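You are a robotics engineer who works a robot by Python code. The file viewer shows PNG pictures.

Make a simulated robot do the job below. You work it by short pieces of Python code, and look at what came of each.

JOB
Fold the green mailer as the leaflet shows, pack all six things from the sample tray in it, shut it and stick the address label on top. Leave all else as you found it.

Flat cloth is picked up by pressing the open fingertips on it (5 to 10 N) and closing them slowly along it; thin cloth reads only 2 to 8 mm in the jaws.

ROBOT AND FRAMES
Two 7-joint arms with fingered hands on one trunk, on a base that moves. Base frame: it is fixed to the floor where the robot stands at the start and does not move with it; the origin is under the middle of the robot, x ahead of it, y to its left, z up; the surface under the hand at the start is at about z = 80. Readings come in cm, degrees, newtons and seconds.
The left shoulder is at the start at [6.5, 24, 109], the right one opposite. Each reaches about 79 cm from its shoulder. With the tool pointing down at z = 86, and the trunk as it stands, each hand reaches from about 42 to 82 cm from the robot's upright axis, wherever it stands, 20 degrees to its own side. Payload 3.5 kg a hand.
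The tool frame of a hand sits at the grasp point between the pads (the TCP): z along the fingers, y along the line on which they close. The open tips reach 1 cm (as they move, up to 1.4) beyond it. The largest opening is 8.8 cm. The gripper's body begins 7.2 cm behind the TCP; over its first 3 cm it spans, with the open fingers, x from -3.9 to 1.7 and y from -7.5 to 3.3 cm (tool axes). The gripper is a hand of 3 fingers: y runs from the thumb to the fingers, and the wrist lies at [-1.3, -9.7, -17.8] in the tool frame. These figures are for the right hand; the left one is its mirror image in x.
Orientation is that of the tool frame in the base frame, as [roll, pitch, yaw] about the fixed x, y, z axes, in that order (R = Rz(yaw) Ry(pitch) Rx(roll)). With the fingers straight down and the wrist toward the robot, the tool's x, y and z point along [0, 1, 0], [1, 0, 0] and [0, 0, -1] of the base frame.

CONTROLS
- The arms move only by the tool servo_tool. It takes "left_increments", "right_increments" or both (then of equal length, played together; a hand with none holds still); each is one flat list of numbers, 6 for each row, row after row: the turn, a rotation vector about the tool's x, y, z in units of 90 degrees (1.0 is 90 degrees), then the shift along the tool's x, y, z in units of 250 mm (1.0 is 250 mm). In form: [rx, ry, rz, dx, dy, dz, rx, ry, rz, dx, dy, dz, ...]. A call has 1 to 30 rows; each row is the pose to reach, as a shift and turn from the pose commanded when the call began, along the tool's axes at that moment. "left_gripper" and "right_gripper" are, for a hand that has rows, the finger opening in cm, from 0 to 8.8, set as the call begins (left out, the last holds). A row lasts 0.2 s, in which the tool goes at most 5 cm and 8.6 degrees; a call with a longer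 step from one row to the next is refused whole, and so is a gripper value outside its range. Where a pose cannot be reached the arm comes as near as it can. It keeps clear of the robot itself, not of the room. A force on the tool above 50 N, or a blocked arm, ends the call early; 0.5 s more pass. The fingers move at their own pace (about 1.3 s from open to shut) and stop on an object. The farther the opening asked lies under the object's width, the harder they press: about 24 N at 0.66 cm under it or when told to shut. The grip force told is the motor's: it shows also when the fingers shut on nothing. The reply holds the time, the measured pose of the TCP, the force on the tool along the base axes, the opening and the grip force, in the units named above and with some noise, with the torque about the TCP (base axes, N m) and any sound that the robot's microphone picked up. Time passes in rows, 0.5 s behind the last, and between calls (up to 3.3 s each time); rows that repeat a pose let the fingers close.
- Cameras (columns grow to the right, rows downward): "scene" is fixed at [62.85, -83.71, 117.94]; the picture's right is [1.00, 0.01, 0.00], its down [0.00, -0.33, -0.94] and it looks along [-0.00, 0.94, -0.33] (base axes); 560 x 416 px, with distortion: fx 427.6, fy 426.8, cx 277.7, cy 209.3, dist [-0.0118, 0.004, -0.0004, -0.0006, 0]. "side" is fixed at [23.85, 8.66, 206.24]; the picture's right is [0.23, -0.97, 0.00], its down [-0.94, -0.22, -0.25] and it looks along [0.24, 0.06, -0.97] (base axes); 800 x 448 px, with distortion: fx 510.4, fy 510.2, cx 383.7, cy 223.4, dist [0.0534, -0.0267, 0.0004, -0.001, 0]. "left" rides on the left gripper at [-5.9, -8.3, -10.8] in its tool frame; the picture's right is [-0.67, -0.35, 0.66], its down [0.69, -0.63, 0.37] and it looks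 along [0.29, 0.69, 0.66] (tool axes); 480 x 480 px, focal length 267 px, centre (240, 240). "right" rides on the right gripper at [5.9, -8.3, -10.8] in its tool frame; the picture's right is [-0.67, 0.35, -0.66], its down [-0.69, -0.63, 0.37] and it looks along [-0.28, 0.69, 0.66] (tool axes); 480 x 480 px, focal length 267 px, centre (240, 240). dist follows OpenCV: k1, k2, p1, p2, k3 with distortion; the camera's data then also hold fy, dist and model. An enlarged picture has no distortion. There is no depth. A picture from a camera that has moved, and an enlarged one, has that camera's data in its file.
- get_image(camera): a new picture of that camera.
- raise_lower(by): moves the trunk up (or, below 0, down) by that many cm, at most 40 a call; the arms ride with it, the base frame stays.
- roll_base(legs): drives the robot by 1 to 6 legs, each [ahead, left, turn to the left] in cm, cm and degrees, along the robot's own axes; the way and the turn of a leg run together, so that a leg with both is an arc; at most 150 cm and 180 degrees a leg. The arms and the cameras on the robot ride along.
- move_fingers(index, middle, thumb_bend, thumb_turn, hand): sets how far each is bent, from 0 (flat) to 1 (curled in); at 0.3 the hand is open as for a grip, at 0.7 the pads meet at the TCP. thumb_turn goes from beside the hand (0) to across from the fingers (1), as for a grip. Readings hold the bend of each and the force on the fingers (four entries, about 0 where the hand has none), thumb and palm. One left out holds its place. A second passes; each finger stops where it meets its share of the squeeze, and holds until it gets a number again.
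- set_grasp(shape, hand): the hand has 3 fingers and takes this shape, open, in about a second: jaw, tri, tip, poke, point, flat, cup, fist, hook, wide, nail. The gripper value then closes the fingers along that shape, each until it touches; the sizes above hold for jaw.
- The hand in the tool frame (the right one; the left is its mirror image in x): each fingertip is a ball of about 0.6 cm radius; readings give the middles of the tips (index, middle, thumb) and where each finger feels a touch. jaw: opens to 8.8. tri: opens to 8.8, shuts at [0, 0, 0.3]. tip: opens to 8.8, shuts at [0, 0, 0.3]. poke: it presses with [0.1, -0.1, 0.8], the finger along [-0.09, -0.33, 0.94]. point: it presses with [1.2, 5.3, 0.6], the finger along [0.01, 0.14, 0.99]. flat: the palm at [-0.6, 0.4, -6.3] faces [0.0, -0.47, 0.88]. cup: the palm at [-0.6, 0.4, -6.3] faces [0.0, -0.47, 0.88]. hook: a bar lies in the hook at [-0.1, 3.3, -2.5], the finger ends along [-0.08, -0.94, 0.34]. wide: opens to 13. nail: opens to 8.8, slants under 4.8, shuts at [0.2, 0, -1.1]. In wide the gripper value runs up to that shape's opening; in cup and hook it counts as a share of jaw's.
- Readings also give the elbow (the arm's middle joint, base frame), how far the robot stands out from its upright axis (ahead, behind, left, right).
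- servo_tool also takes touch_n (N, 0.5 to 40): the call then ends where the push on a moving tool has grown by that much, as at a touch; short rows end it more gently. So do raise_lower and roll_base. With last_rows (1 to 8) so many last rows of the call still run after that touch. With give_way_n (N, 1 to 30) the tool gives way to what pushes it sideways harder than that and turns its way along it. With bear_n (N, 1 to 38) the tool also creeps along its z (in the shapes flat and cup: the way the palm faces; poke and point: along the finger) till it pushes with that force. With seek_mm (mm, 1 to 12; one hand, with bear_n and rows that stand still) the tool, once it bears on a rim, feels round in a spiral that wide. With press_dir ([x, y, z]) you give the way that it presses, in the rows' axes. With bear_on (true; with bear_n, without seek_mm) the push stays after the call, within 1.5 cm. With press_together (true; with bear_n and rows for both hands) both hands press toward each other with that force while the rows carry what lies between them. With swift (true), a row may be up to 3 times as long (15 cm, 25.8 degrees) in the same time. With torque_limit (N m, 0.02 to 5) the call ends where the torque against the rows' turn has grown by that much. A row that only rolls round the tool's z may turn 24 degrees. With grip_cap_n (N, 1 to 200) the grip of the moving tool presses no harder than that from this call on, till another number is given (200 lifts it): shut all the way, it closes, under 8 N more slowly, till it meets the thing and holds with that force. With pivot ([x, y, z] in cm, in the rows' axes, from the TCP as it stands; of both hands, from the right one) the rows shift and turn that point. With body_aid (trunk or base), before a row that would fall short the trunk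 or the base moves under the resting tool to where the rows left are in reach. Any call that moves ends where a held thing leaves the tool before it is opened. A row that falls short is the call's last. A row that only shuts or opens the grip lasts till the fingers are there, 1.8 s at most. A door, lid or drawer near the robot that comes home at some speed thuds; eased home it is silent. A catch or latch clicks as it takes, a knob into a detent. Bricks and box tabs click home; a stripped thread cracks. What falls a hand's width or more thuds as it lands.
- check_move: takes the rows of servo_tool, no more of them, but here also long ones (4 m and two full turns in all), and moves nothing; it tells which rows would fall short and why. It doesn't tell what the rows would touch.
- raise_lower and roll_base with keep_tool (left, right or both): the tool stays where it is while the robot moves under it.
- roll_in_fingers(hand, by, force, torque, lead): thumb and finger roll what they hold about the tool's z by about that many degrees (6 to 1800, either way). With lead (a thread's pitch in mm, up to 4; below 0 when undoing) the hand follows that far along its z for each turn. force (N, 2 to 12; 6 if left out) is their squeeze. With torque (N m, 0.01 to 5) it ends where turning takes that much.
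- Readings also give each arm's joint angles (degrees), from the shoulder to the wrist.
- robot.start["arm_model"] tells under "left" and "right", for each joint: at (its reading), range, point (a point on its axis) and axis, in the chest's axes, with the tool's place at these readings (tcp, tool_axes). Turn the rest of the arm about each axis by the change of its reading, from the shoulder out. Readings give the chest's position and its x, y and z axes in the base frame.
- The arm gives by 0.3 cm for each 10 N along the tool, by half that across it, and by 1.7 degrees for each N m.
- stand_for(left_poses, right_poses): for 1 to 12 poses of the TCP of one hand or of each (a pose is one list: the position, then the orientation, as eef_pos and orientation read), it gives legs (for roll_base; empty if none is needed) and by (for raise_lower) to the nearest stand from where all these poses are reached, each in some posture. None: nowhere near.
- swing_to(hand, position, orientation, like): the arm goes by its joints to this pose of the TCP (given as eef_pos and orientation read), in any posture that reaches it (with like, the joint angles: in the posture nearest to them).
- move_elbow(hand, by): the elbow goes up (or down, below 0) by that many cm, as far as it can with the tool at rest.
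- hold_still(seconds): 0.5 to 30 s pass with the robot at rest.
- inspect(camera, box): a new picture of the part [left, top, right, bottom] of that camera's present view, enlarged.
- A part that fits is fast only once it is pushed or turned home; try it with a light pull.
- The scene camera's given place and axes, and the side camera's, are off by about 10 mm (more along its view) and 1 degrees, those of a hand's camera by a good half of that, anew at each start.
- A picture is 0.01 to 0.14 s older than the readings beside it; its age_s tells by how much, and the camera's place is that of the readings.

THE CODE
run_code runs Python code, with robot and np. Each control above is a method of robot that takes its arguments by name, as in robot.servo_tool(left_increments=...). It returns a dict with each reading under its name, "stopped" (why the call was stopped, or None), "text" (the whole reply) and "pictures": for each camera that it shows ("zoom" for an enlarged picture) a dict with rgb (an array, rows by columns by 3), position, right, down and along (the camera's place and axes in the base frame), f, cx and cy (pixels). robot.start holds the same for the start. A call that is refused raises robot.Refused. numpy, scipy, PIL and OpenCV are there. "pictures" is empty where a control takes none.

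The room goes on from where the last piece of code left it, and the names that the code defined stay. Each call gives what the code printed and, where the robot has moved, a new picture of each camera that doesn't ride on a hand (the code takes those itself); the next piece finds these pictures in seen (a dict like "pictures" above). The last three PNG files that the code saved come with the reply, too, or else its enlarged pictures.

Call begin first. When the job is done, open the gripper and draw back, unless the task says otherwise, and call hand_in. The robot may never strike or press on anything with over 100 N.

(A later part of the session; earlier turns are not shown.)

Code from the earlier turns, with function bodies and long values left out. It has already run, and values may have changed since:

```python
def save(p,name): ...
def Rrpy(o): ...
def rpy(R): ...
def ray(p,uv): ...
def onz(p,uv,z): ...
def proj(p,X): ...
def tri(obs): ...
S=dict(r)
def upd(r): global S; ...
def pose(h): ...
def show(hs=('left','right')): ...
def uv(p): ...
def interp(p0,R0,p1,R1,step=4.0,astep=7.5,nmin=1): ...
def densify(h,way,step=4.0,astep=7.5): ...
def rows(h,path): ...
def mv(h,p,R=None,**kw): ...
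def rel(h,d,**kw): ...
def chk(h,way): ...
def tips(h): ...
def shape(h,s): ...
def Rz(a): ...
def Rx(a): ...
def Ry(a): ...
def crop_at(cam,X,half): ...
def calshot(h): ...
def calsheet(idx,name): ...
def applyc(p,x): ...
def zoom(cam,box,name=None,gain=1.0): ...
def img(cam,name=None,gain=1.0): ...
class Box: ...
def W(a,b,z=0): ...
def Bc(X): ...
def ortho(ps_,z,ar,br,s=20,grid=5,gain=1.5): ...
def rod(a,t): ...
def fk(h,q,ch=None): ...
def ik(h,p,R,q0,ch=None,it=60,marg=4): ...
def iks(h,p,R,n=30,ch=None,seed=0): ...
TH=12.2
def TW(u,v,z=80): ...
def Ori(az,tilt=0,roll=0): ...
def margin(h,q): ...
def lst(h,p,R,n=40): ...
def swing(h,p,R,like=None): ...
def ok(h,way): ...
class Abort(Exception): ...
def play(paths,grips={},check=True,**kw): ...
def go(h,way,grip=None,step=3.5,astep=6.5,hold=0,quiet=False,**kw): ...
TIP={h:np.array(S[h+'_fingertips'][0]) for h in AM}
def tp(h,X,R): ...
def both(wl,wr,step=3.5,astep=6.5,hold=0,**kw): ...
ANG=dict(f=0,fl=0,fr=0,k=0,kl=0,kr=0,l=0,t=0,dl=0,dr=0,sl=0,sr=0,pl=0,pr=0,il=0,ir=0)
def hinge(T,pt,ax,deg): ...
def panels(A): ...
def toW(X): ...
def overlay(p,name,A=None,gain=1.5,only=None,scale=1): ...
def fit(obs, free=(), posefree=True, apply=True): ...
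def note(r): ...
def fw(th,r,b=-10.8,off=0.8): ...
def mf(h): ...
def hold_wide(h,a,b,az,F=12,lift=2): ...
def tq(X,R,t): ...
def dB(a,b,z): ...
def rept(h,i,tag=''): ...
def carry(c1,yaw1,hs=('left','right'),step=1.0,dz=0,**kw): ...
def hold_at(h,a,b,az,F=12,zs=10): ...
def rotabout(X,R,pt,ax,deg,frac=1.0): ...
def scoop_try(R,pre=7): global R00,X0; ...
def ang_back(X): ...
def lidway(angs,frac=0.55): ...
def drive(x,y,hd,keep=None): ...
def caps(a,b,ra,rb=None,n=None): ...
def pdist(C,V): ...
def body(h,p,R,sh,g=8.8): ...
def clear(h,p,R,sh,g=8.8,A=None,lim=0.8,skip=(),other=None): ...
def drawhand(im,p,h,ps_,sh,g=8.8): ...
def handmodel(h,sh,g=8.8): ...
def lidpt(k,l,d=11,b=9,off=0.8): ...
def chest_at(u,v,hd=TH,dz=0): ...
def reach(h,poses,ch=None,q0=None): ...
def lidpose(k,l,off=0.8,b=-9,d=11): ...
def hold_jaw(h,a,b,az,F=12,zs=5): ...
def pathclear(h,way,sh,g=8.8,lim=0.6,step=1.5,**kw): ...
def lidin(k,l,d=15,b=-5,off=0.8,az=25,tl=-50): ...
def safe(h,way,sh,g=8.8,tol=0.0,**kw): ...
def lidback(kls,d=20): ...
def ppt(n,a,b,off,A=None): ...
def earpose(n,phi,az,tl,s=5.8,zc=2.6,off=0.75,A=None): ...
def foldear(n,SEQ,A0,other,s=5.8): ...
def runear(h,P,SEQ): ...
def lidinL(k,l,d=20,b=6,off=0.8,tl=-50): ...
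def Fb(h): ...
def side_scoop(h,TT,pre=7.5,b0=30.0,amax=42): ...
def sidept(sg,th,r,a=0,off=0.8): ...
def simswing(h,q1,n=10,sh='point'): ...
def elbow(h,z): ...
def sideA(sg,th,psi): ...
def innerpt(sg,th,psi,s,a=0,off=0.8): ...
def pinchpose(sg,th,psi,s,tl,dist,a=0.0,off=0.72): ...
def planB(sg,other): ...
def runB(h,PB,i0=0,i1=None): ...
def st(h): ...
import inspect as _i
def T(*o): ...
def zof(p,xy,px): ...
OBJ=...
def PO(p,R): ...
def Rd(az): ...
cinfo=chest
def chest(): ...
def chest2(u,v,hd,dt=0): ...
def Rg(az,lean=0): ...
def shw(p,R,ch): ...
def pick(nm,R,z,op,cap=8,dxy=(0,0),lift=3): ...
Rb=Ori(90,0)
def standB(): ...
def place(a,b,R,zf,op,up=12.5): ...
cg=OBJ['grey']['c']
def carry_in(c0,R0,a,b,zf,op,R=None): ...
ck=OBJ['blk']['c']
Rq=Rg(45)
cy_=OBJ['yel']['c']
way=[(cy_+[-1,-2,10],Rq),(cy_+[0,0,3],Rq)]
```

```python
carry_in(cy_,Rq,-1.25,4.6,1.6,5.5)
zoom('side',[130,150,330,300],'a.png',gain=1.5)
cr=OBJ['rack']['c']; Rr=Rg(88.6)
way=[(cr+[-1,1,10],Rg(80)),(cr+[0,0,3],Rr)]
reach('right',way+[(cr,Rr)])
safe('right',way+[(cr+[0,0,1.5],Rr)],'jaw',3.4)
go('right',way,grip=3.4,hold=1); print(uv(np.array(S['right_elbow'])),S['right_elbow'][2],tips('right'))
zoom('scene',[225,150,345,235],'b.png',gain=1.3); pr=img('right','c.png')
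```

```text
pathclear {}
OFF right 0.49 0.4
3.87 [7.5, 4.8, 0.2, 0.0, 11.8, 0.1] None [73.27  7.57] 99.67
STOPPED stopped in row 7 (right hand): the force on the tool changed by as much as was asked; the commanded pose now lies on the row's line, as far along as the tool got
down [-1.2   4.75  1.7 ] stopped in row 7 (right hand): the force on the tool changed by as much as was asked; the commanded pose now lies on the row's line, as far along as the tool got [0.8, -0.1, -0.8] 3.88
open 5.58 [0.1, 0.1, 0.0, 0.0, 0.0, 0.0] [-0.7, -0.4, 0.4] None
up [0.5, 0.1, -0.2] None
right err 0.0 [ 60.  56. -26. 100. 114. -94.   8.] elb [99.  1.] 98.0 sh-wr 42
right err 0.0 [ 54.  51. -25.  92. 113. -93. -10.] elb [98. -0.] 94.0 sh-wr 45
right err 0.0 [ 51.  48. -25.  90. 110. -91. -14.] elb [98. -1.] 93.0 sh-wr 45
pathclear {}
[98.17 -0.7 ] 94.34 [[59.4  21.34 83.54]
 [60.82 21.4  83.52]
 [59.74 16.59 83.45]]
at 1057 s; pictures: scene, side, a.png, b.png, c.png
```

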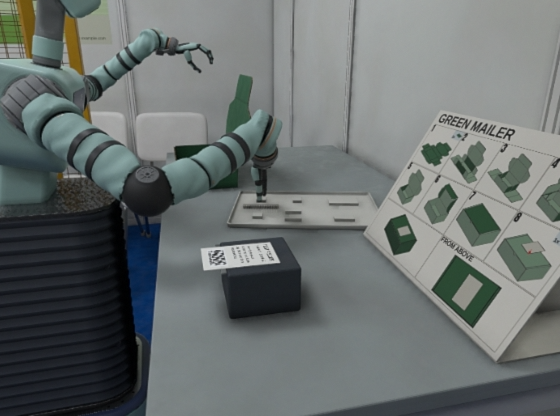

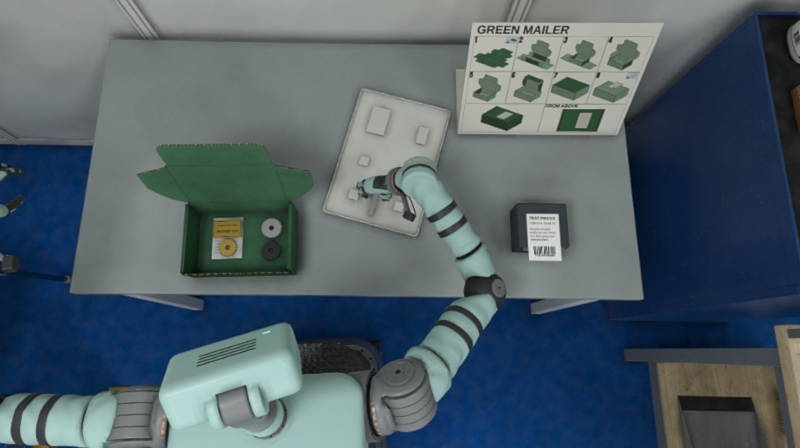

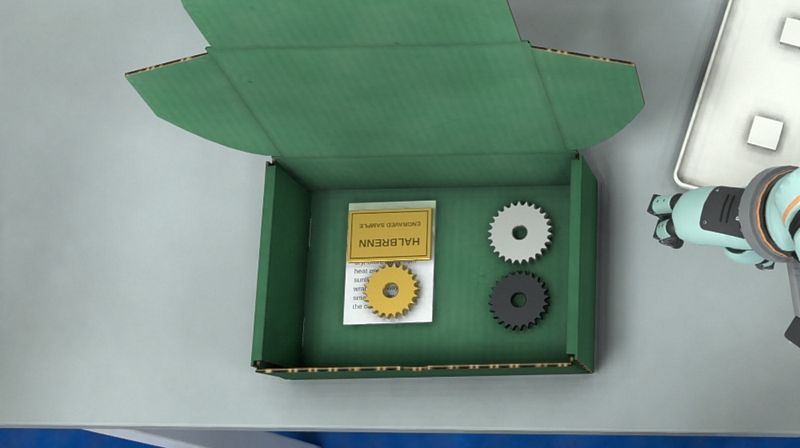

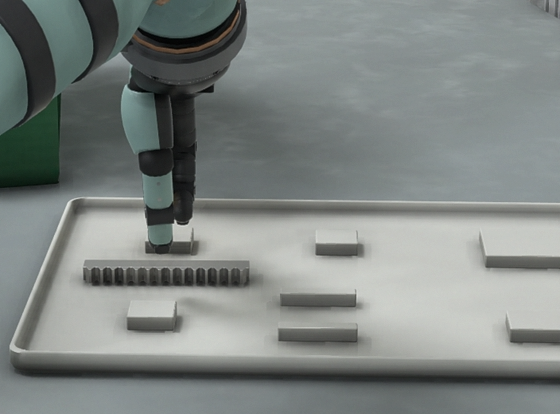

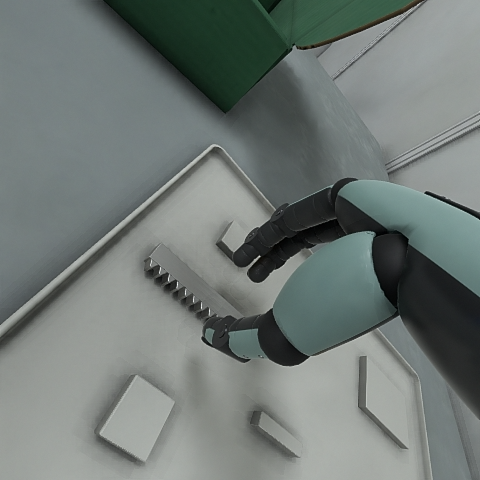

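```python
p=np.array([cr[0]-0.1,cr[1],81.1])
go('right',[(p+[0,0,1.2],Rr)],quiet=True)
go('right',[(p,Rr)],step=0.2,touch_n=2,quiet=True); zt=pose('right')[0][2]; print(zt,S['stopped'],S['right_contact_force'])
p[2]=zt+0.1
go('right',[(p,Rr)],grip=0,grip_cap_n=12,hold=6,quiet=True)
print('closed',pose('right')[0],S['right_grip_width'],S['right_finger forces'],S['right_contact_force'],S['right_fingertips'],S['stopped'])
go('right',[(p+[0,0,2.5],Rr)],step=0.7,hold=2,quiet=True)
print('lifted',pose('right')[0],S['right_grip_width'],S['right_finger forces'],S['right_contact_force'],S['stopped'])
zoom('scene',[225,170,305,235],'b.png',gain=1.3); pr=img('right','c.png')
```

```text
STOPPED stopped in row 7 (right hand): the force on the tool changed by as much as was asked; the commanded pose now lies on the row's line, as far along as the tool got
81.43 stopped in row 7 (right hand): the force on the tool changed by as much as was asked; the commanded pose now lies on the row's line, as far along as the tool got [0.0, -0.1, 1.5]
closed [60.01 19.17 81.49] 1.13 [6.2, 4.6, 0.0, 0.1, 10.7, 0.0] [0.1, -0.6, 0.6] [[0.33, 1.21, 0.25], [-0.88, 1.15, 0.37], [-0.04, -1.11, 0.13]] None
lifted [59.78 18.83 84.06] 0.9 [4.3, 4.0, 0.0, 0.1, 9.8, 0.0] [0.1, 0.0, -1.3] None
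at 1063 s; pictures: scene, side, b.png, c.png
```

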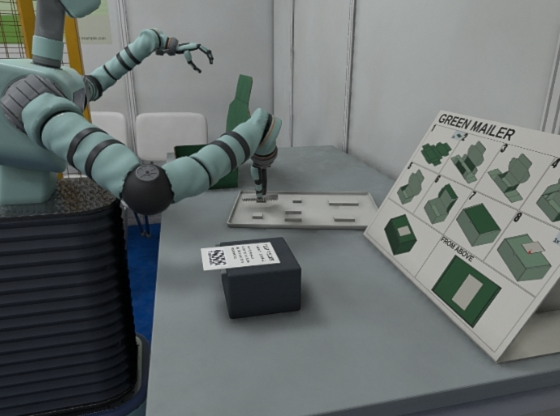

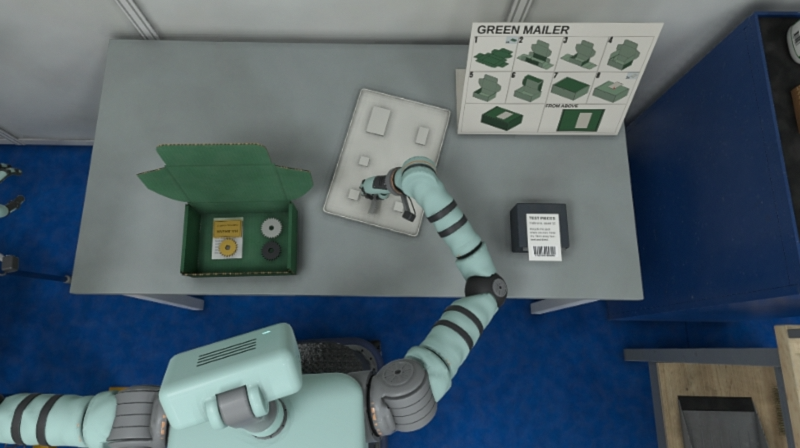

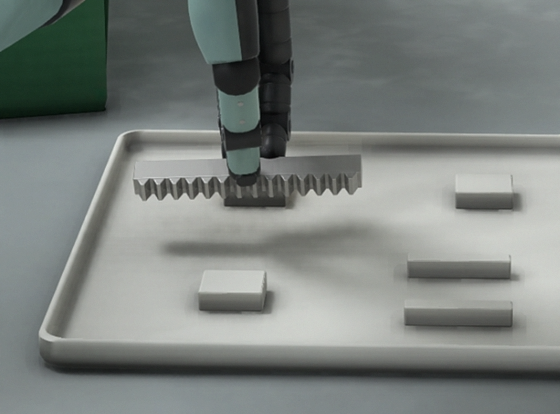

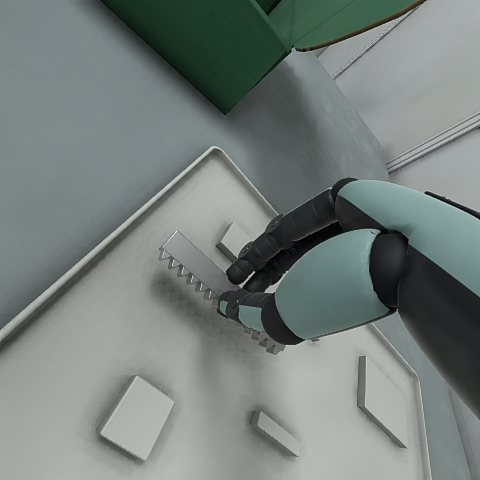

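```python
go('right',[(p+[0,0,0.8],Rr)],step=0.6,quiet=True); print(S['right_grip_width'],S['right_contact_force'])
go('right',[(p+[0,0,-0.05],Rr)],step=0.2,touch_n=2.5,quiet=True); print(pose('right')[0],S['right_grip_width'],S['right_contact_force'])
pp=p.copy(); pp[2]=pose('right')[0][2]+0.05
go('right',[(pp,Rr)],grip=3.0,hold=5,quiet=True)
go('right',[(pp+[0,0,5],Rr)],step=1.2,quiet=True)
shape('right','nail'); go('right',[(pp+[0,0,5],Rr)],grip=2.8,hold=5,quiet=True); print(S['right_fingertips'],S['right_grip_width'])
zE=zoom('scene',[225,170,305,235],'b.png',gain=1.3); zF=zoom('side',[325,140,430,230],'a.png',gain=1.2); pr=img('right','c.png')
```

```text
0.89 [0.1, -0.4, -0.9]
STOPPED stopped in row 4 (right hand): the force on the tool changed by as much as was asked; the commanded pose now lies on the row's line, as far along as the tool got
[59.86 19.13 82.01] 0.89 [-0.3, 0.2, -1.0]
[[0.29, 1.8, -1.06], [-0.82, -0.25, -4.01], [0.08, -2.14, -1.15]] 2.94
at 1070 s; pictures: scene, side, b.png, a.png, c.png
```

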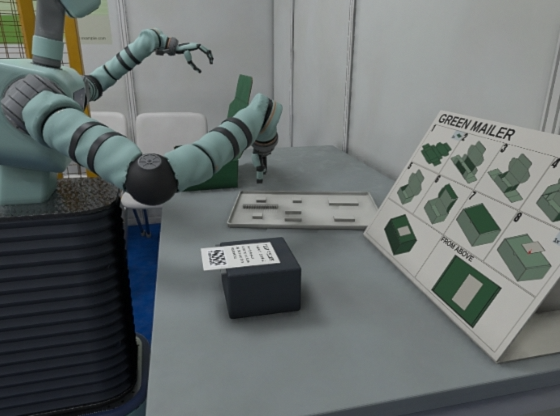

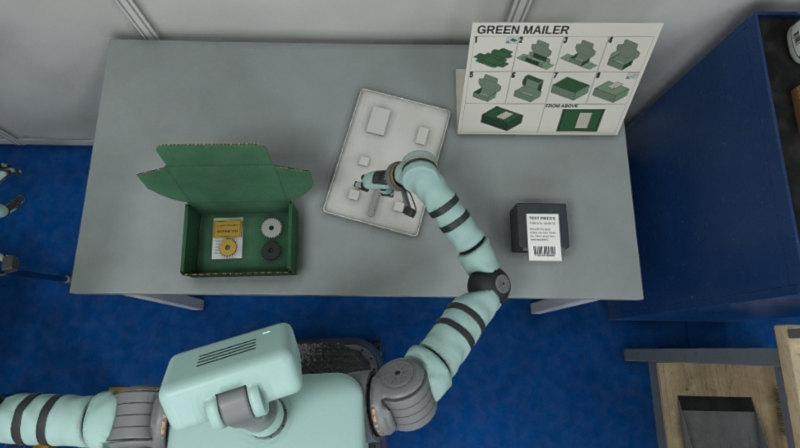

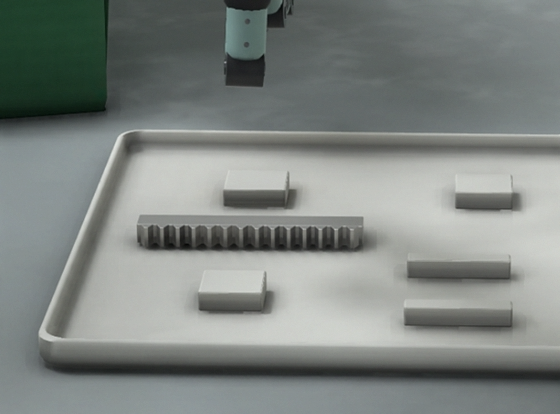

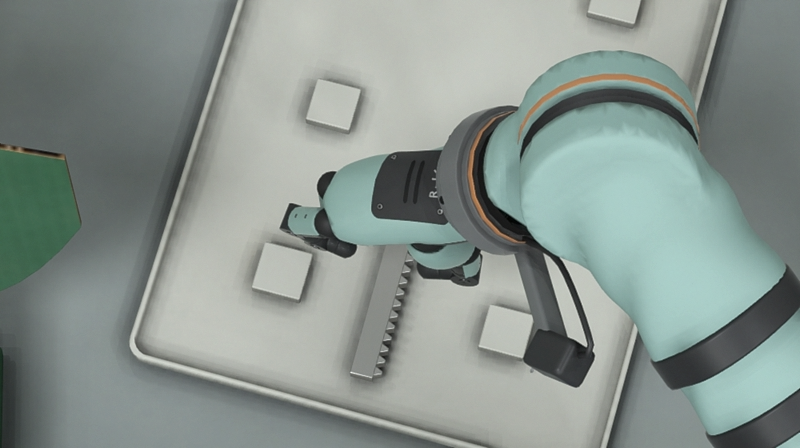

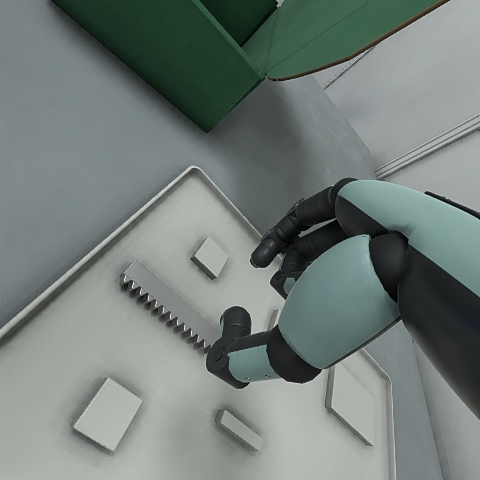

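```python
e1=onz(zE,(139,215),81.25); e2=onz(zE,(362,217),81.25); f1=onz(zF,(349,374),81.25); f2=onz(zF,(381,377),81.25); f3=onz(zF,(385,245),81.25)
print(e1,e2,f1,f2,f3)
cx=(e1[0]+e2[0])/2; yaw=np.degrees(np.arctan2(f3[1]-f1[1],f3[0]-f1[0])); cyy=f1[1]+(cx-f1[0])*np.tan(np.radians(yaw))-0.78
print(cx,cyy,yaw)
Rr=Rg(90+yaw)
mid=np.array([0.18,-0.17,0]); p=np.array([cx,cyy,80.0])-Rr@mid
go('right',[(p+[0,0,1.6],Rr)],step=1.5,hold=1,quiet=True); print(tips('right'),S['right_contact_force'])
go('right',[(p+[0,0,-0.4],Rr)],step=0.25,touch_n=2.5,quiet=True); print(pose('right')[0],S['right_contact_force'],S['right_finger forces'])
zoom('scene',[225,170,305,235],'b.png',gain=1.3); pr=img('right','c.png')
```

```text
[55.43 20.02 81.25] [64.31 19.69 81.25] [55.22 19.97 81.25] [55.43 18.35 81.25] [62.35 19.75 81.25]
59.86779091947186 19.044108299474363 -1.826763431906395
[[59.82 21.09 82.73]
 [60.8  18.76 85.57]
 [59.9  17.01 82.79]] [0.8, -0.4, 1.0]
STOPPED stopped in row 9 (right hand): the force on the tool changed by as much as was asked; the commanded pose now lies on the row's line, as far along as the tool got
[60.07 19.29 79.98] [0.1, -0.2, 1.4] [0.5, 0.0, 0.0, 0.0, 0.6, 0.0]
at 1074 s; pictures: scene, side, b.png, c.png
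```

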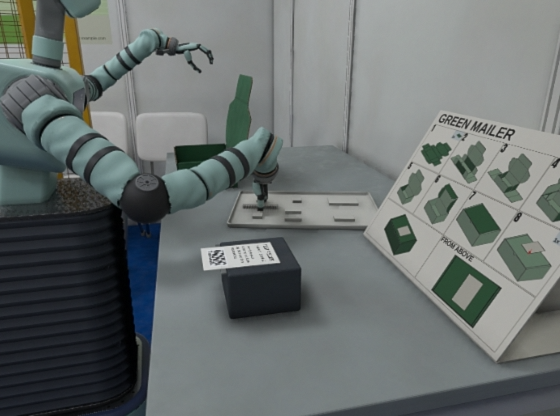

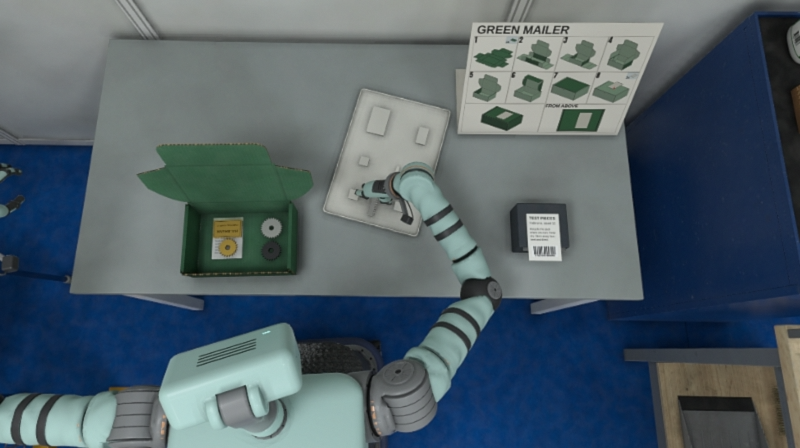

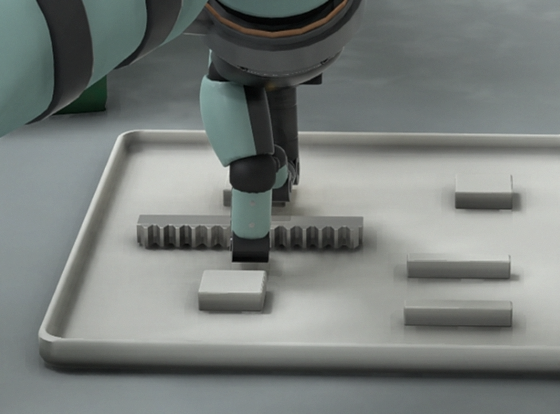

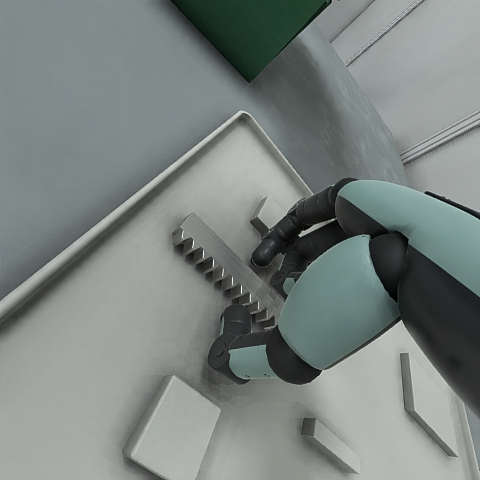

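```python
upd(robot.servo_tool(right_increments=[0,0,0,0,0,0]*8,right_gripper=0,grip_cap_n=6,bear_n=3))
print('closed',pose('right')[0],S['right_grip_width'],S['right_finger forces'],S['right_contact_force'],S['right_fingertips'],S['stopped'])
p[2]=pose('right')[0][2]
go('right',[(p+[0,0,2.2],Rr)],step=0.7,hold=3,quiet=True)
print('lifted',pose('right')[0],S['right_grip_width'],S['right_finger forces'],S['right_contact_force'],S['stopped'],S['right_fingertips'])
zoom('scene',[225,170,305,235],'b.png',gain=1.3); pr=img('right','c.png')
```

```text
closed [60.13 19.1  79.95] 1.22 [6.5, 0.1, 0.0, 0.0, 7.0, 0.0] [-0.2, -0.4, 3.1] [[0.2, 1.05, -1.08], [-0.74, -0.22, -4.97], [0.21, -1.34, -1.24]] None
lifted [59.99 19.37 82.07] 1.17 [4.2, 0.1, 0.1, 0.0, 4.2, 0.0] [-0.4, 0.3, -1.5] None [[0.2, 1.05, -1.08], [-0.74, -0.22, -4.97], [0.21, -1.34, -1.24]]
at 1078 s; pictures: scene, side, b.png, c.png
```

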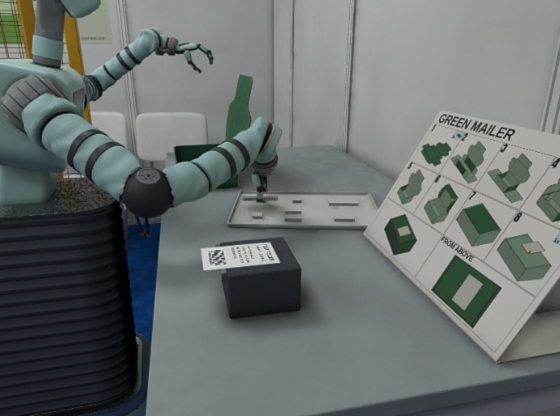

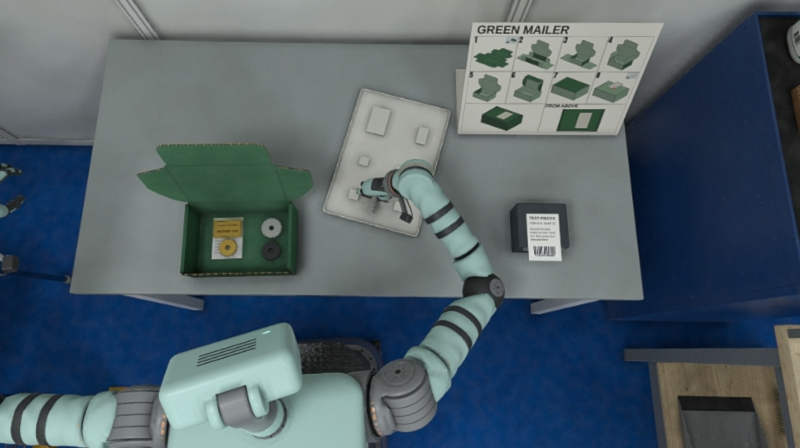

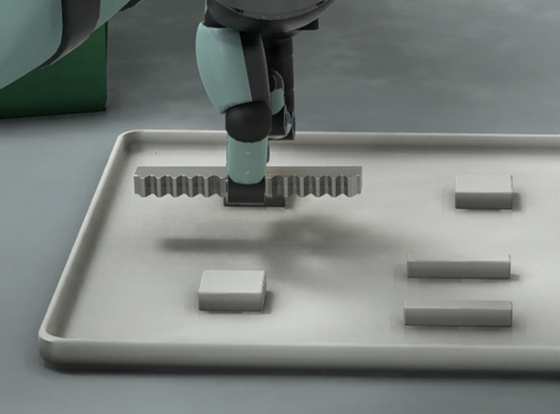

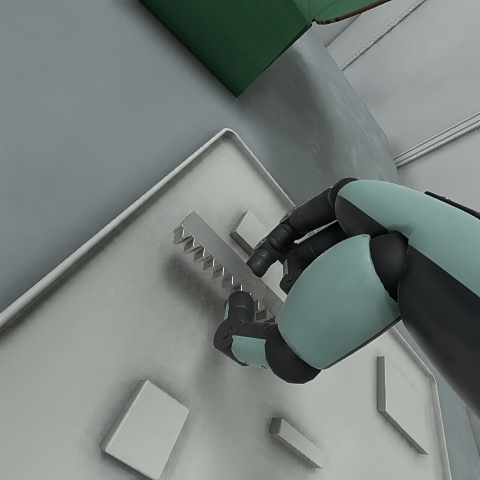

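```python
a_,b_=1.0,-1.1
way=[(p+[-1,0,12],Rr),(W(0,-23,12),Ori(80,0)),(W(0,-10,11.5),Rb),(W(a_,b_,10.5),Rb)]
print(pathclear('right',way+[(W(a_,b_,0.0),Rb)],'nail',2.2,lim=1.5))
safe('right',way+[(W(a_,b_,1.5),Rb)],'nail',2.2)
go('right',way,step=2.0,astep=4,hold=1); print(S['right_grip_width'],S['right_finger forces'],S['stopped'])
if S['stopped'] or S['right_grip_width']<0.8: raise Abort('grip')
go('right',[(W(a_,b_,2.0),Rb)],step=2,touch_n=5,quiet=True); print(S['stopped'])
pr=img('right','c.png',gain=1.5); zoom('side',[130,150,330,300],'a.png',gain=1.5)
```

```text
pathclear {('index', 'base'): (0.2, 38), ('thumb', 'base'): (0.2, 38), ('index', 'table'): (0.4, 38), ('thumb', 'table'): (0.4, 38), ('middle', 'base'): (1.4, 38)}
{('index', 'base'): (0.2, 38), ('thumb', 'base'): (0.2, 38), ('index', 'table'): (0.4, 38), ('thumb', 'table'): (0.4, 38), ('middle', 'base'): (1.4, 38)}
pathclear {}
1.16 [4.2, 0.1, 0.1, 0.0, 4.2, 0.0] None
None
at 1088 s; pictures: scene, side, c.png, a.png
```

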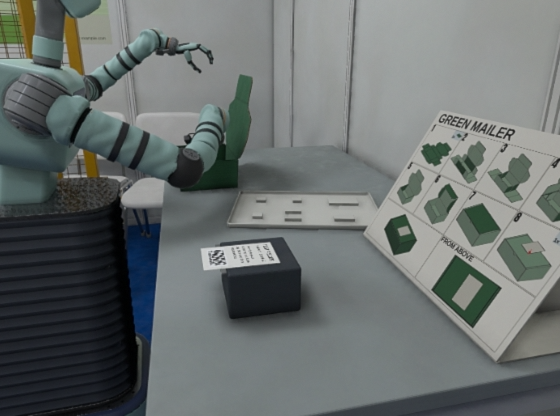

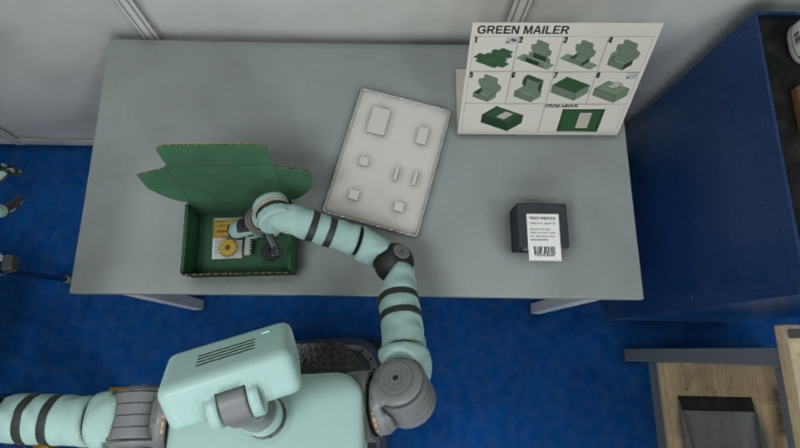

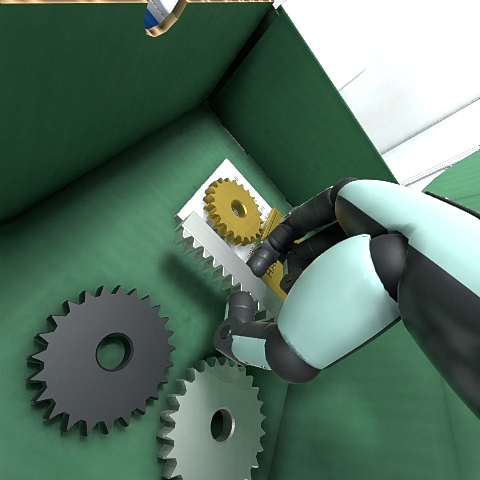

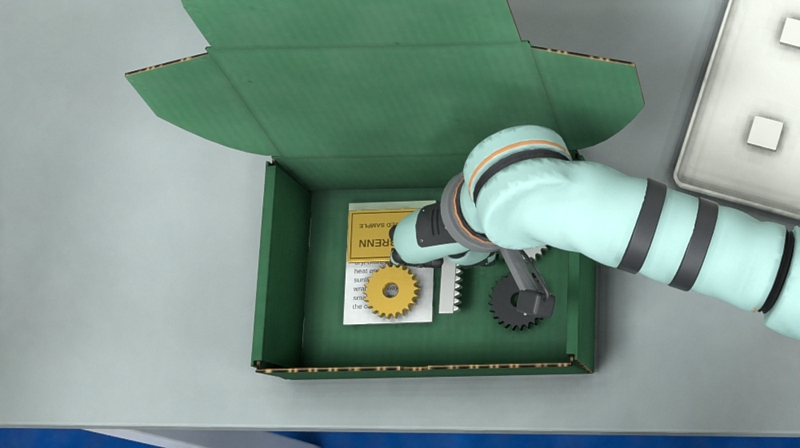

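```python
print(S['right_elbow'])
go('right',[(W(a_,b_,-0.3),Rb)],step=0.3,touch_n=2,quiet=True); print(Bc(pose('right')[0]),S['right_contact_force'],S['right_grip_width'],S['right_finger forces'])
p=W(a_,b_,Bc(pose('right')[0])[2]+0.08)
go('right',[(p,Rb)],grip=2.3,hold=5,quiet=True); print(S['right_grip_width'],S['right_finger forces'],S['right_contact_force'])
go('right',[(p+[0,0,2],Rb)],step=0.6,quiet=True); print(S['right_grip_width'],S['right_finger forces'],S['right_contact_force'])
pr=img('right','c.png',gain=1.5)
go('right',[(W(a_,b_,12),Rb),(W(0,-10,13),Rb),(W(-2,-26,15),Ori(70,0))])
zoom('side',[130,150,330,300],'a.png',gain=1.5); zoom('side',[315,80,465,245],'b.png')
```

```text
[42.4, 10.29, 93.24]
STOPPED stopped in row 8 (right hand): the force on the tool changed by as much as was asked; the commanded pose now lies on the row's line, as far along as the tool got
[ 0.98 -1.05  0.06] [-0.3, -0.1, 0.8] 1.12 [6.1, 0.1, 0.0, 0.0, 5.5, 0.1]
2.16 [0.7, 0.1, 0.0, 0.0, 0.1, 0.0] [-0.5, -0.3, 1.2]
2.35 [0.0, 0.0, 0.0, 0.0, 0.0, 0.1] [0.3, 0.6, 0.0]
at 1095 s; pictures: scene, side, c.png, a.png, b.png
```

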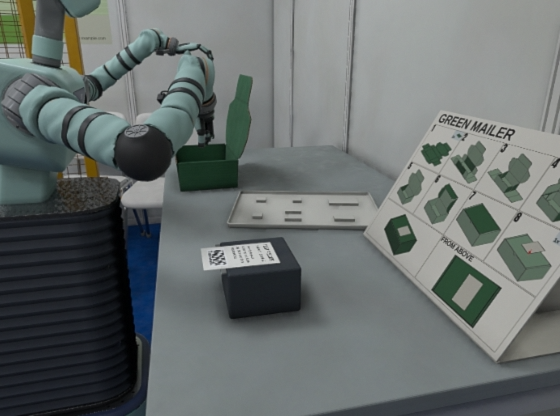

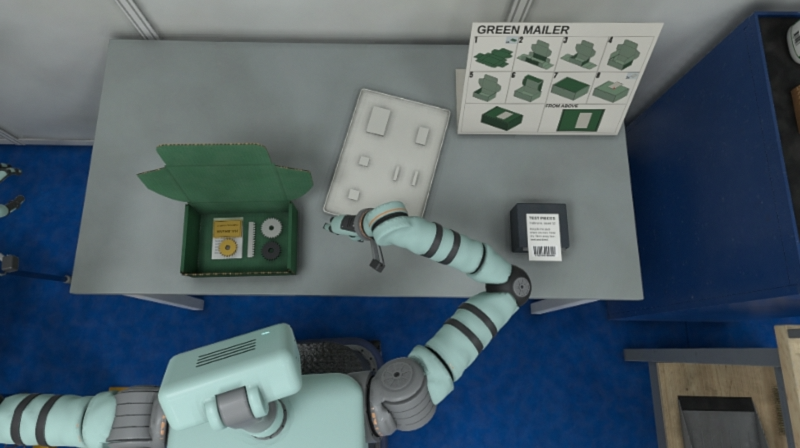

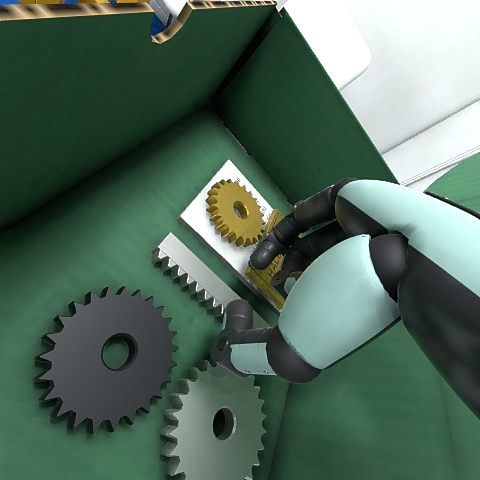

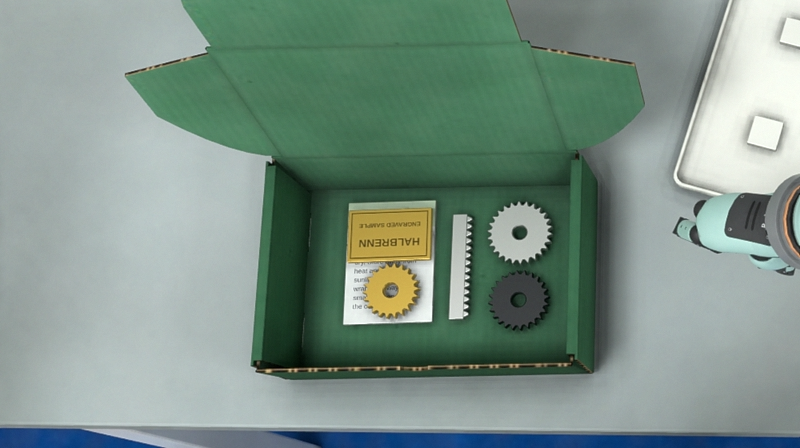

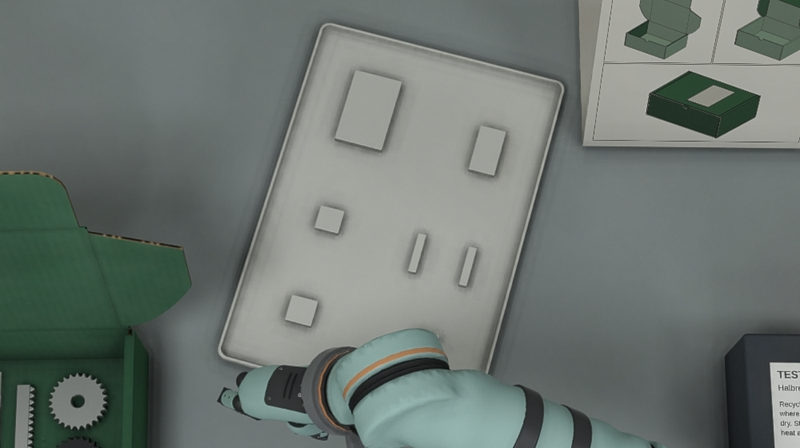

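```python
zoom('side',[455,15,665,140],'a.png',gain=1.2)
print(ANG)
PN=panels(ANG)
for k,v in PN.items() if isinstance(PN,dict) else []:
    if k in('k','l','t','dl','dr'): print(k,v)
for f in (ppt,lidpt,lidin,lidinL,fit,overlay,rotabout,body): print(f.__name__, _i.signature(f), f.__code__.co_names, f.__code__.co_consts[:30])
zs_=zoom('scene',[150,60,300,200],'b.png',gain=1.3)
```

```text
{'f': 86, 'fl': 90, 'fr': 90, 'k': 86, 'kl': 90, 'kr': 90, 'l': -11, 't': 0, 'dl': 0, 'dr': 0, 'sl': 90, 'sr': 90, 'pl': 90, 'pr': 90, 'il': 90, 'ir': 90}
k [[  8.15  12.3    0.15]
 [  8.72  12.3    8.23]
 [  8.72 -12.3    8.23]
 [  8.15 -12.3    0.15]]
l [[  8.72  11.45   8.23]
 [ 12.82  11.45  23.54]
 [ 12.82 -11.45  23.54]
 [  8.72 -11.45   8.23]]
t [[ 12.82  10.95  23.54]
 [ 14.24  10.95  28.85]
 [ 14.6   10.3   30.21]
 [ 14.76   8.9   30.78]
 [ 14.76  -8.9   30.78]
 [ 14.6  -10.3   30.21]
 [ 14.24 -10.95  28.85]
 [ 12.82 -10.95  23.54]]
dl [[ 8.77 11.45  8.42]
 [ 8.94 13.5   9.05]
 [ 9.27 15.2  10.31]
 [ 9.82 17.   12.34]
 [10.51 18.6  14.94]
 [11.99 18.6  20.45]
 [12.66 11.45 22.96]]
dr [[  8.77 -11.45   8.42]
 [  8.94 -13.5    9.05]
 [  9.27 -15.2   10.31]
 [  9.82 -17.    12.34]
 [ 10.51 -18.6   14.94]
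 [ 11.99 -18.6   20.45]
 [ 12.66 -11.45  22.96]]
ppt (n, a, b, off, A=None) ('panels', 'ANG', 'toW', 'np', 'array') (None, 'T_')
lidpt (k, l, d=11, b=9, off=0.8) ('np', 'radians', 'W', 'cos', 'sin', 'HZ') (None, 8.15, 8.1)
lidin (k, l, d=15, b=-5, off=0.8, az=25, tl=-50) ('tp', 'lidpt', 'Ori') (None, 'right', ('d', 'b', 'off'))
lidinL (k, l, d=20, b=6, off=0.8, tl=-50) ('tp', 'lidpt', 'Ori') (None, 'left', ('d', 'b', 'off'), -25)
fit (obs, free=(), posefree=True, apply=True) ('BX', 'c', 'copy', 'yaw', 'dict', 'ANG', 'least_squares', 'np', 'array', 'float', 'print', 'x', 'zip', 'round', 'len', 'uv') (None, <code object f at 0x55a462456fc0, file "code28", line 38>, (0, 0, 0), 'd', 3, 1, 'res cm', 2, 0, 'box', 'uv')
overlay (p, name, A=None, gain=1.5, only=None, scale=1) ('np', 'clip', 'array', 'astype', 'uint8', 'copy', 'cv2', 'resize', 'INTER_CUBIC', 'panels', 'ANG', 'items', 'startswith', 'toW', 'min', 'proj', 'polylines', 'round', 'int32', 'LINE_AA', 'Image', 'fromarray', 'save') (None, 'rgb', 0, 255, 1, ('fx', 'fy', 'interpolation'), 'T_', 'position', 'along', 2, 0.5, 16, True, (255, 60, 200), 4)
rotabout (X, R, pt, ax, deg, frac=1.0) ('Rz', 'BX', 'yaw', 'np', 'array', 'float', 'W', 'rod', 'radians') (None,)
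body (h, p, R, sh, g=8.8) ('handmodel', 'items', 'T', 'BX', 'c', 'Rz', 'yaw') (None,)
at 1095 s; pictures: a.png, b.png
```

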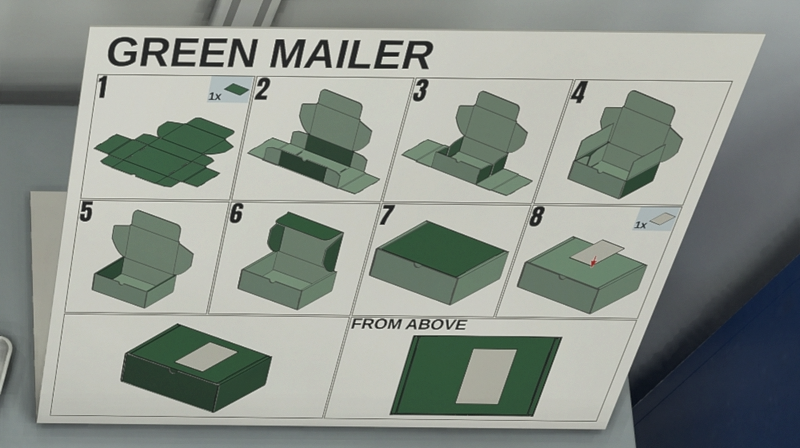

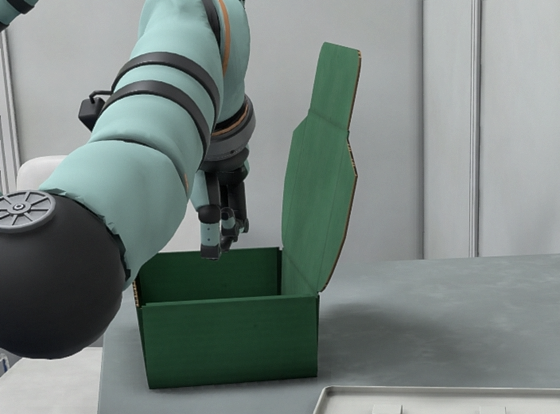

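```python
both([(TW(30,10,114),Ori(-15,-25))],[(TW(82,10,104),Ori(50,-20))])
print(S['left_joint angles'],uv(np.array(S['left_elbow'])))
upd(robot.raise_lower(by=2))
t=TW(45,-35); drive(t[0],t[1],TH); cinfo(); print(uv(np.array(S['left_elbow'])),S['left_joint angles'],S['right_joint angles'])
zs_=zoom('scene',[150,60,300,200]); zt_=zoom('side',[120,130,330,290])
overlay(zs_,'a.png',only=('k','l','t','dl','dr','f','sr','sl')); overlay(zt_,'b.png',only=('k','l','t','dl','dr','f','sr','sl'))
```

```text
[-1.0, 106.1, 54.4, 133.5, 105.5, -69.9, 68.2] [  4.33 -23.04]
[-4.44, 34.76, 12.5] None
robot uv [ 44.61 -35.18] 12.5 chest uv [ 44.73 -31.8 ] z 109.9 pitch 11.6 travel [-17.9, 27.5] [47.6, 25.1, 59.2, 61.1]
[ -7.62 -23.79] [14.5, 106.7, 36.6, 133.1, 105.0, -68.7, 67.9] [4.9, 82.4, 34.1, 129.1, 129.2, -69.6, 9.7]
at 1101 s; pictures: scene, side, a.png, b.png
```

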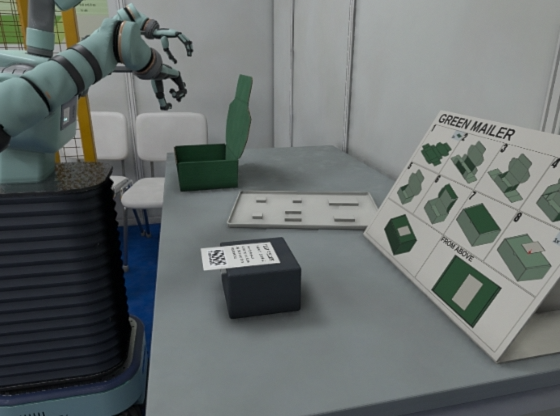

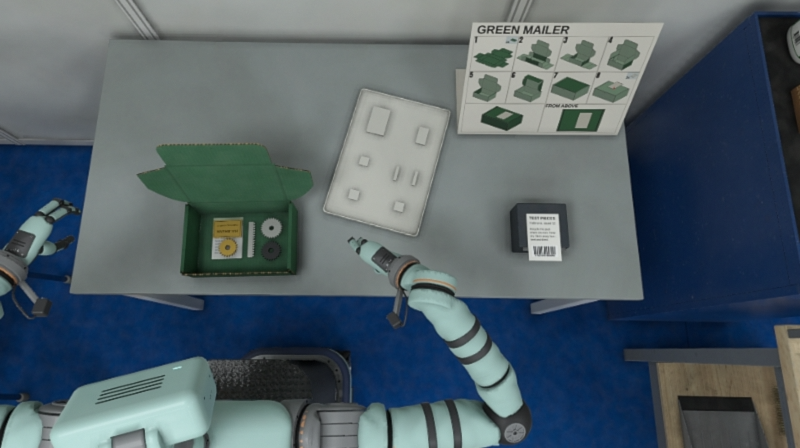

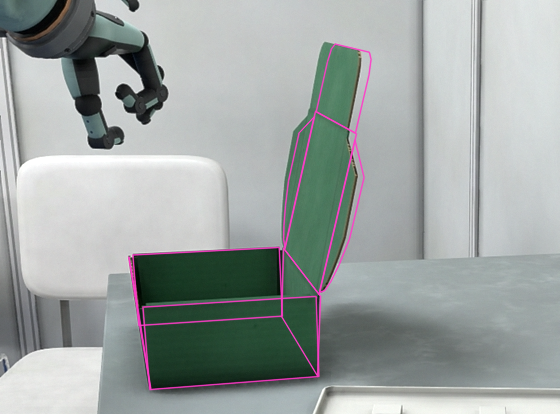

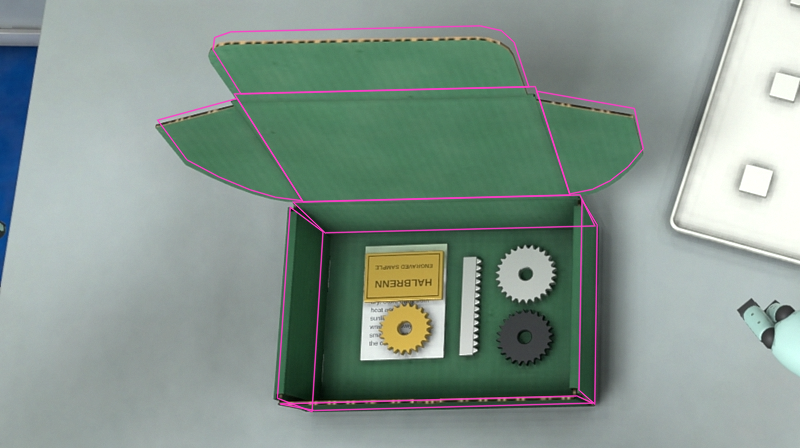

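```python
ANG['l']=-8.7
overlay(zs_,'a.png',only=('k','l','t','dl','dr')); overlay(zt_,'b.png',only=('k','l','t','dl','dr'))
def lidfr(A=None):
    A=A or ANG; P=panels(A)['l']; H=(P[0]+P[3])/2; u=(P[1]-P[0])/np.linalg.norm(P[1]-P[0]); n=np.array([-u[2],0,u[0]]); return H,u,n
def Wv(x): return W(x[0],x[1],x[2])
def flappt(s,th,d=9.5,w=5.8,off=0.75,A=None):
    H,u,n=lidfr(A); bh=np.array([0,s,0.]); t=np.radians(th)
    return Wv(H+d*u+11.45*bh+w*(bh*np.cos(t)+n*np.sin(t))+off*(-n*np.cos(t)+bh*np.sin(t)))
def tuckpt(th,s=6,b=0,off=0.75,A=None):
    H,u,n=lidfr(A); t=np.radians(th)
    return Wv(H+15.85*u+np.array([0,b,0.])+s*(u*np.cos(t)+n*np.sin(t))+off*(-n*np.cos(t)+u*np.sin(t)))
print(lidfr(),TIP)
pinL=tuckpt(0,5.6,5,0); RL=Ori(-0,0)
print(Bc(pinL))
for az,tl in [(80,-30),(90,-40),(70,-20)]:
    print(az,tl)
    for th in (0,30,60,90,115):
        A=dict(ANG,dr=th); R=Ori(az,tl); X=flappt(-1,th); pp_=tp('right',X,R)
        print('  ',th,Bc(X),clear('right',pp_[0] if isinstance(pp_,tuple) else pp_,R,'point',A=A,lim=1.5))
reach('left',[(pinL+[0,0,5],Ori(0,0)),(pinL,Ori(0,0)),(pinL,Ori(0,-10))])
reach('right',[tp('right',flappt(-1,th),Ori(80,-30)) for th in (0,60,115)])
```

```text
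(array([8.72, 0.  , 8.23]), array([0.22, 0.  , 0.98]), array([-0.98,  0.  ,  0.22])) {'left': array([-1.12,  5.44,  0.06]), 'right': array([1.17, 5.33, 0.01])}
[13.43  5.   29.16]
80 -30
   0 [ 11.54 -17.25  17.33] [(-0.6, 'index', 'dr'), (0.0, 'tip', 'dr'), (1.2, 'thumb', 'dr')]
   30 [  8.61 -16.85  17.99] [(0.0, 'index', 'dr'), (-0.0, 'tip', 'dr')]
   60 [  6.27 -15.    18.52] [(-0.0, 'tip', 'dr'), (0.4, 'index', 'dr')]
   90 [  5.15 -12.2   18.77] [(-0.0, 'tip', 'dr'), (0.7, 'index', 'dr')]
   115 [ 5.37 -9.68 18.72] [(-0.0, 'tip', 'dr'), (0.7, 'index', 'dr')]
90 -40
   0 [ 11.54 -17.25  17.33] [(-0.3, 'index', 'dr'), (-0.0, 'tip', 'dr'), (1.3, 'thumb', 'dr')]
   30 [  8.61 -16.85  17.99] [(-0.0, 'tip', 'dr'), (0.3, 'index', 'dr')]
   60 [  6.27 -15.    18.52] [(-0.0, 'tip', 'dr'), (0.7, 'index', 'dr')]
   90 [  5.15 -12.2   18.77] [(-0.0, 'tip', 'dr'), (0.9, 'index', 'dr')]
   115 [ 5.37 -9.68 18.72] [(-0.0, 'tip', 'dr'), (0.8, 'index', 'dr')]
70 -20
   0 [ 11.54 -17.25  17.33] [(-0.9, 'index', 'dr'), (0.0, 'tip', 'dr'), (1.0, 'thumb', 'dr')]
   30 [  8.61 -16.85  17.99] [(-0.2, 'index', 'dr'), (-0.0, 'tip', 'dr'), (1.3, 'thumb', 'dr')]
   60 [  6.27 -15.    18.52] [(-0.0, 'tip', 'dr'), (0.2, 'index', 'dr')]
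   90 [  5.15 -12.2   18.77] [(-0.0, 'tip', 'dr'), (0.5, 'index', 'dr')]
   115 [ 5.37 -9.68 18.72] [(-0.0, 'tip', 'dr'), (0.6, 'index', 'dr')]
left err 13.3 [-40. 143.  73.  93. 109. -65.  85.] elb [  3. -12.] 128.0 sh-wr 45
left err 13.0 [-45. 143.  73.  96. 102. -62.  88.] elb [  3. -11.] 126.0 sh-wr 43
left err 11.6 [-45. 143.  73. 101.  90. -61.  95.] elb [  3. -11.] 126.0 sh-wr 42
right err 0.0 [ 62.  50. -26.  67. 146. -88. -42.] elb [86. -3.] 100.0 sh-wr 52
right err 0.0 [ 54.  55. -25.  87. 142. -78. -36.] elb [89. -7.] 99.0 sh-wr 46
right err 0.0 [ 56.  52. -28.  93. 134. -71. -31.] elb [88. -6.] 99.0 sh-wr 45
at 1101 s; pictures: a.png, b.png
```

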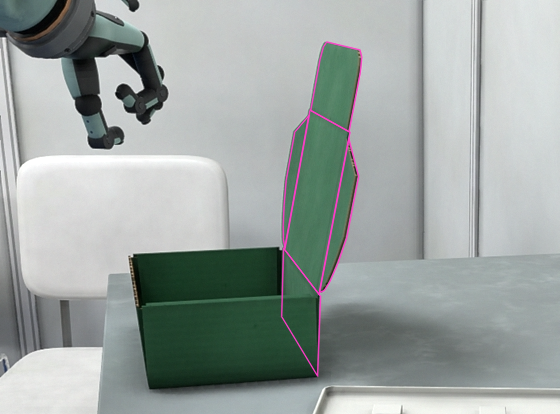

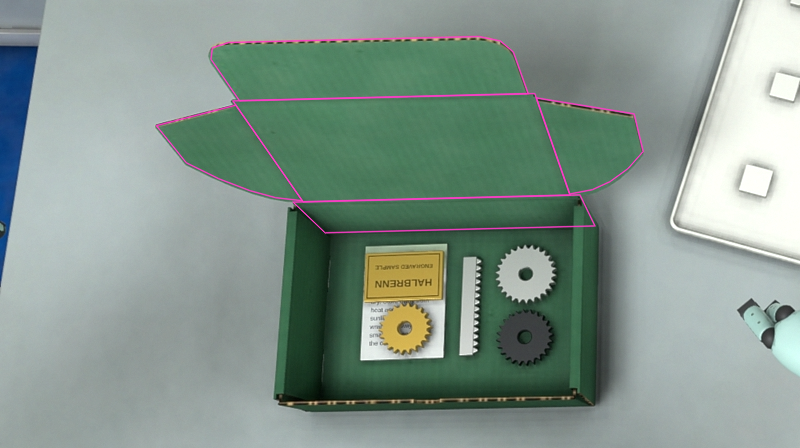

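```python
for R in (Ori(0,0),Ori(0,-15)):
    reach('left',[(pinL+[0,0,5],R),(pinL,R)],q0=np.array([80,40,-40,80,90,-110,80.]))
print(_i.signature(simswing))
print(ok('left',[(TW(20,14,100),Ori(-15,-25)),(TW(25,16,104),Ori(-5,-10)),(W(5,10,34),Ori(0,-10)),(pinL+[0,0,5],Ori(0,-10)),(pinL,Ori(0,-10))]))
reach('left',[(TW(20,14,100),Ori(-15,-25)),(TW(25,16,104),Ori(-5,-10)),(W(5,10,34),Ori(0,-10)),(pinL+[0,0,5],Ori(0,-10)),(pinL,Ori(0,-10))])
```

```text
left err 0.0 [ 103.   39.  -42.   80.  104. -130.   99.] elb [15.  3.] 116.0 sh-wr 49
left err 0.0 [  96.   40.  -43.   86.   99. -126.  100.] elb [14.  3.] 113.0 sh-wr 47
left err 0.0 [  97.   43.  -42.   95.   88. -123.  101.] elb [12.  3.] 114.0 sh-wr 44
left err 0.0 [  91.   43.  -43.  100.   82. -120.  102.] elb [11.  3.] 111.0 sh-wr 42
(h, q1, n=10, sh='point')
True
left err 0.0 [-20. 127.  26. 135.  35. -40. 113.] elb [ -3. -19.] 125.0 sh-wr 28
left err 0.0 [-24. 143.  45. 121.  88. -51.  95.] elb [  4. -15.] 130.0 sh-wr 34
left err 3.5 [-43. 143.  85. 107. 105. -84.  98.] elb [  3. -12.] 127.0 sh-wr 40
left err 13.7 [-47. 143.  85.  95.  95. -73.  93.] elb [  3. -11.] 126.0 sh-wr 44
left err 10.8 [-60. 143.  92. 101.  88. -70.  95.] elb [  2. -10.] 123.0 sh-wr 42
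at 1101 s; pictures: scene, side
```

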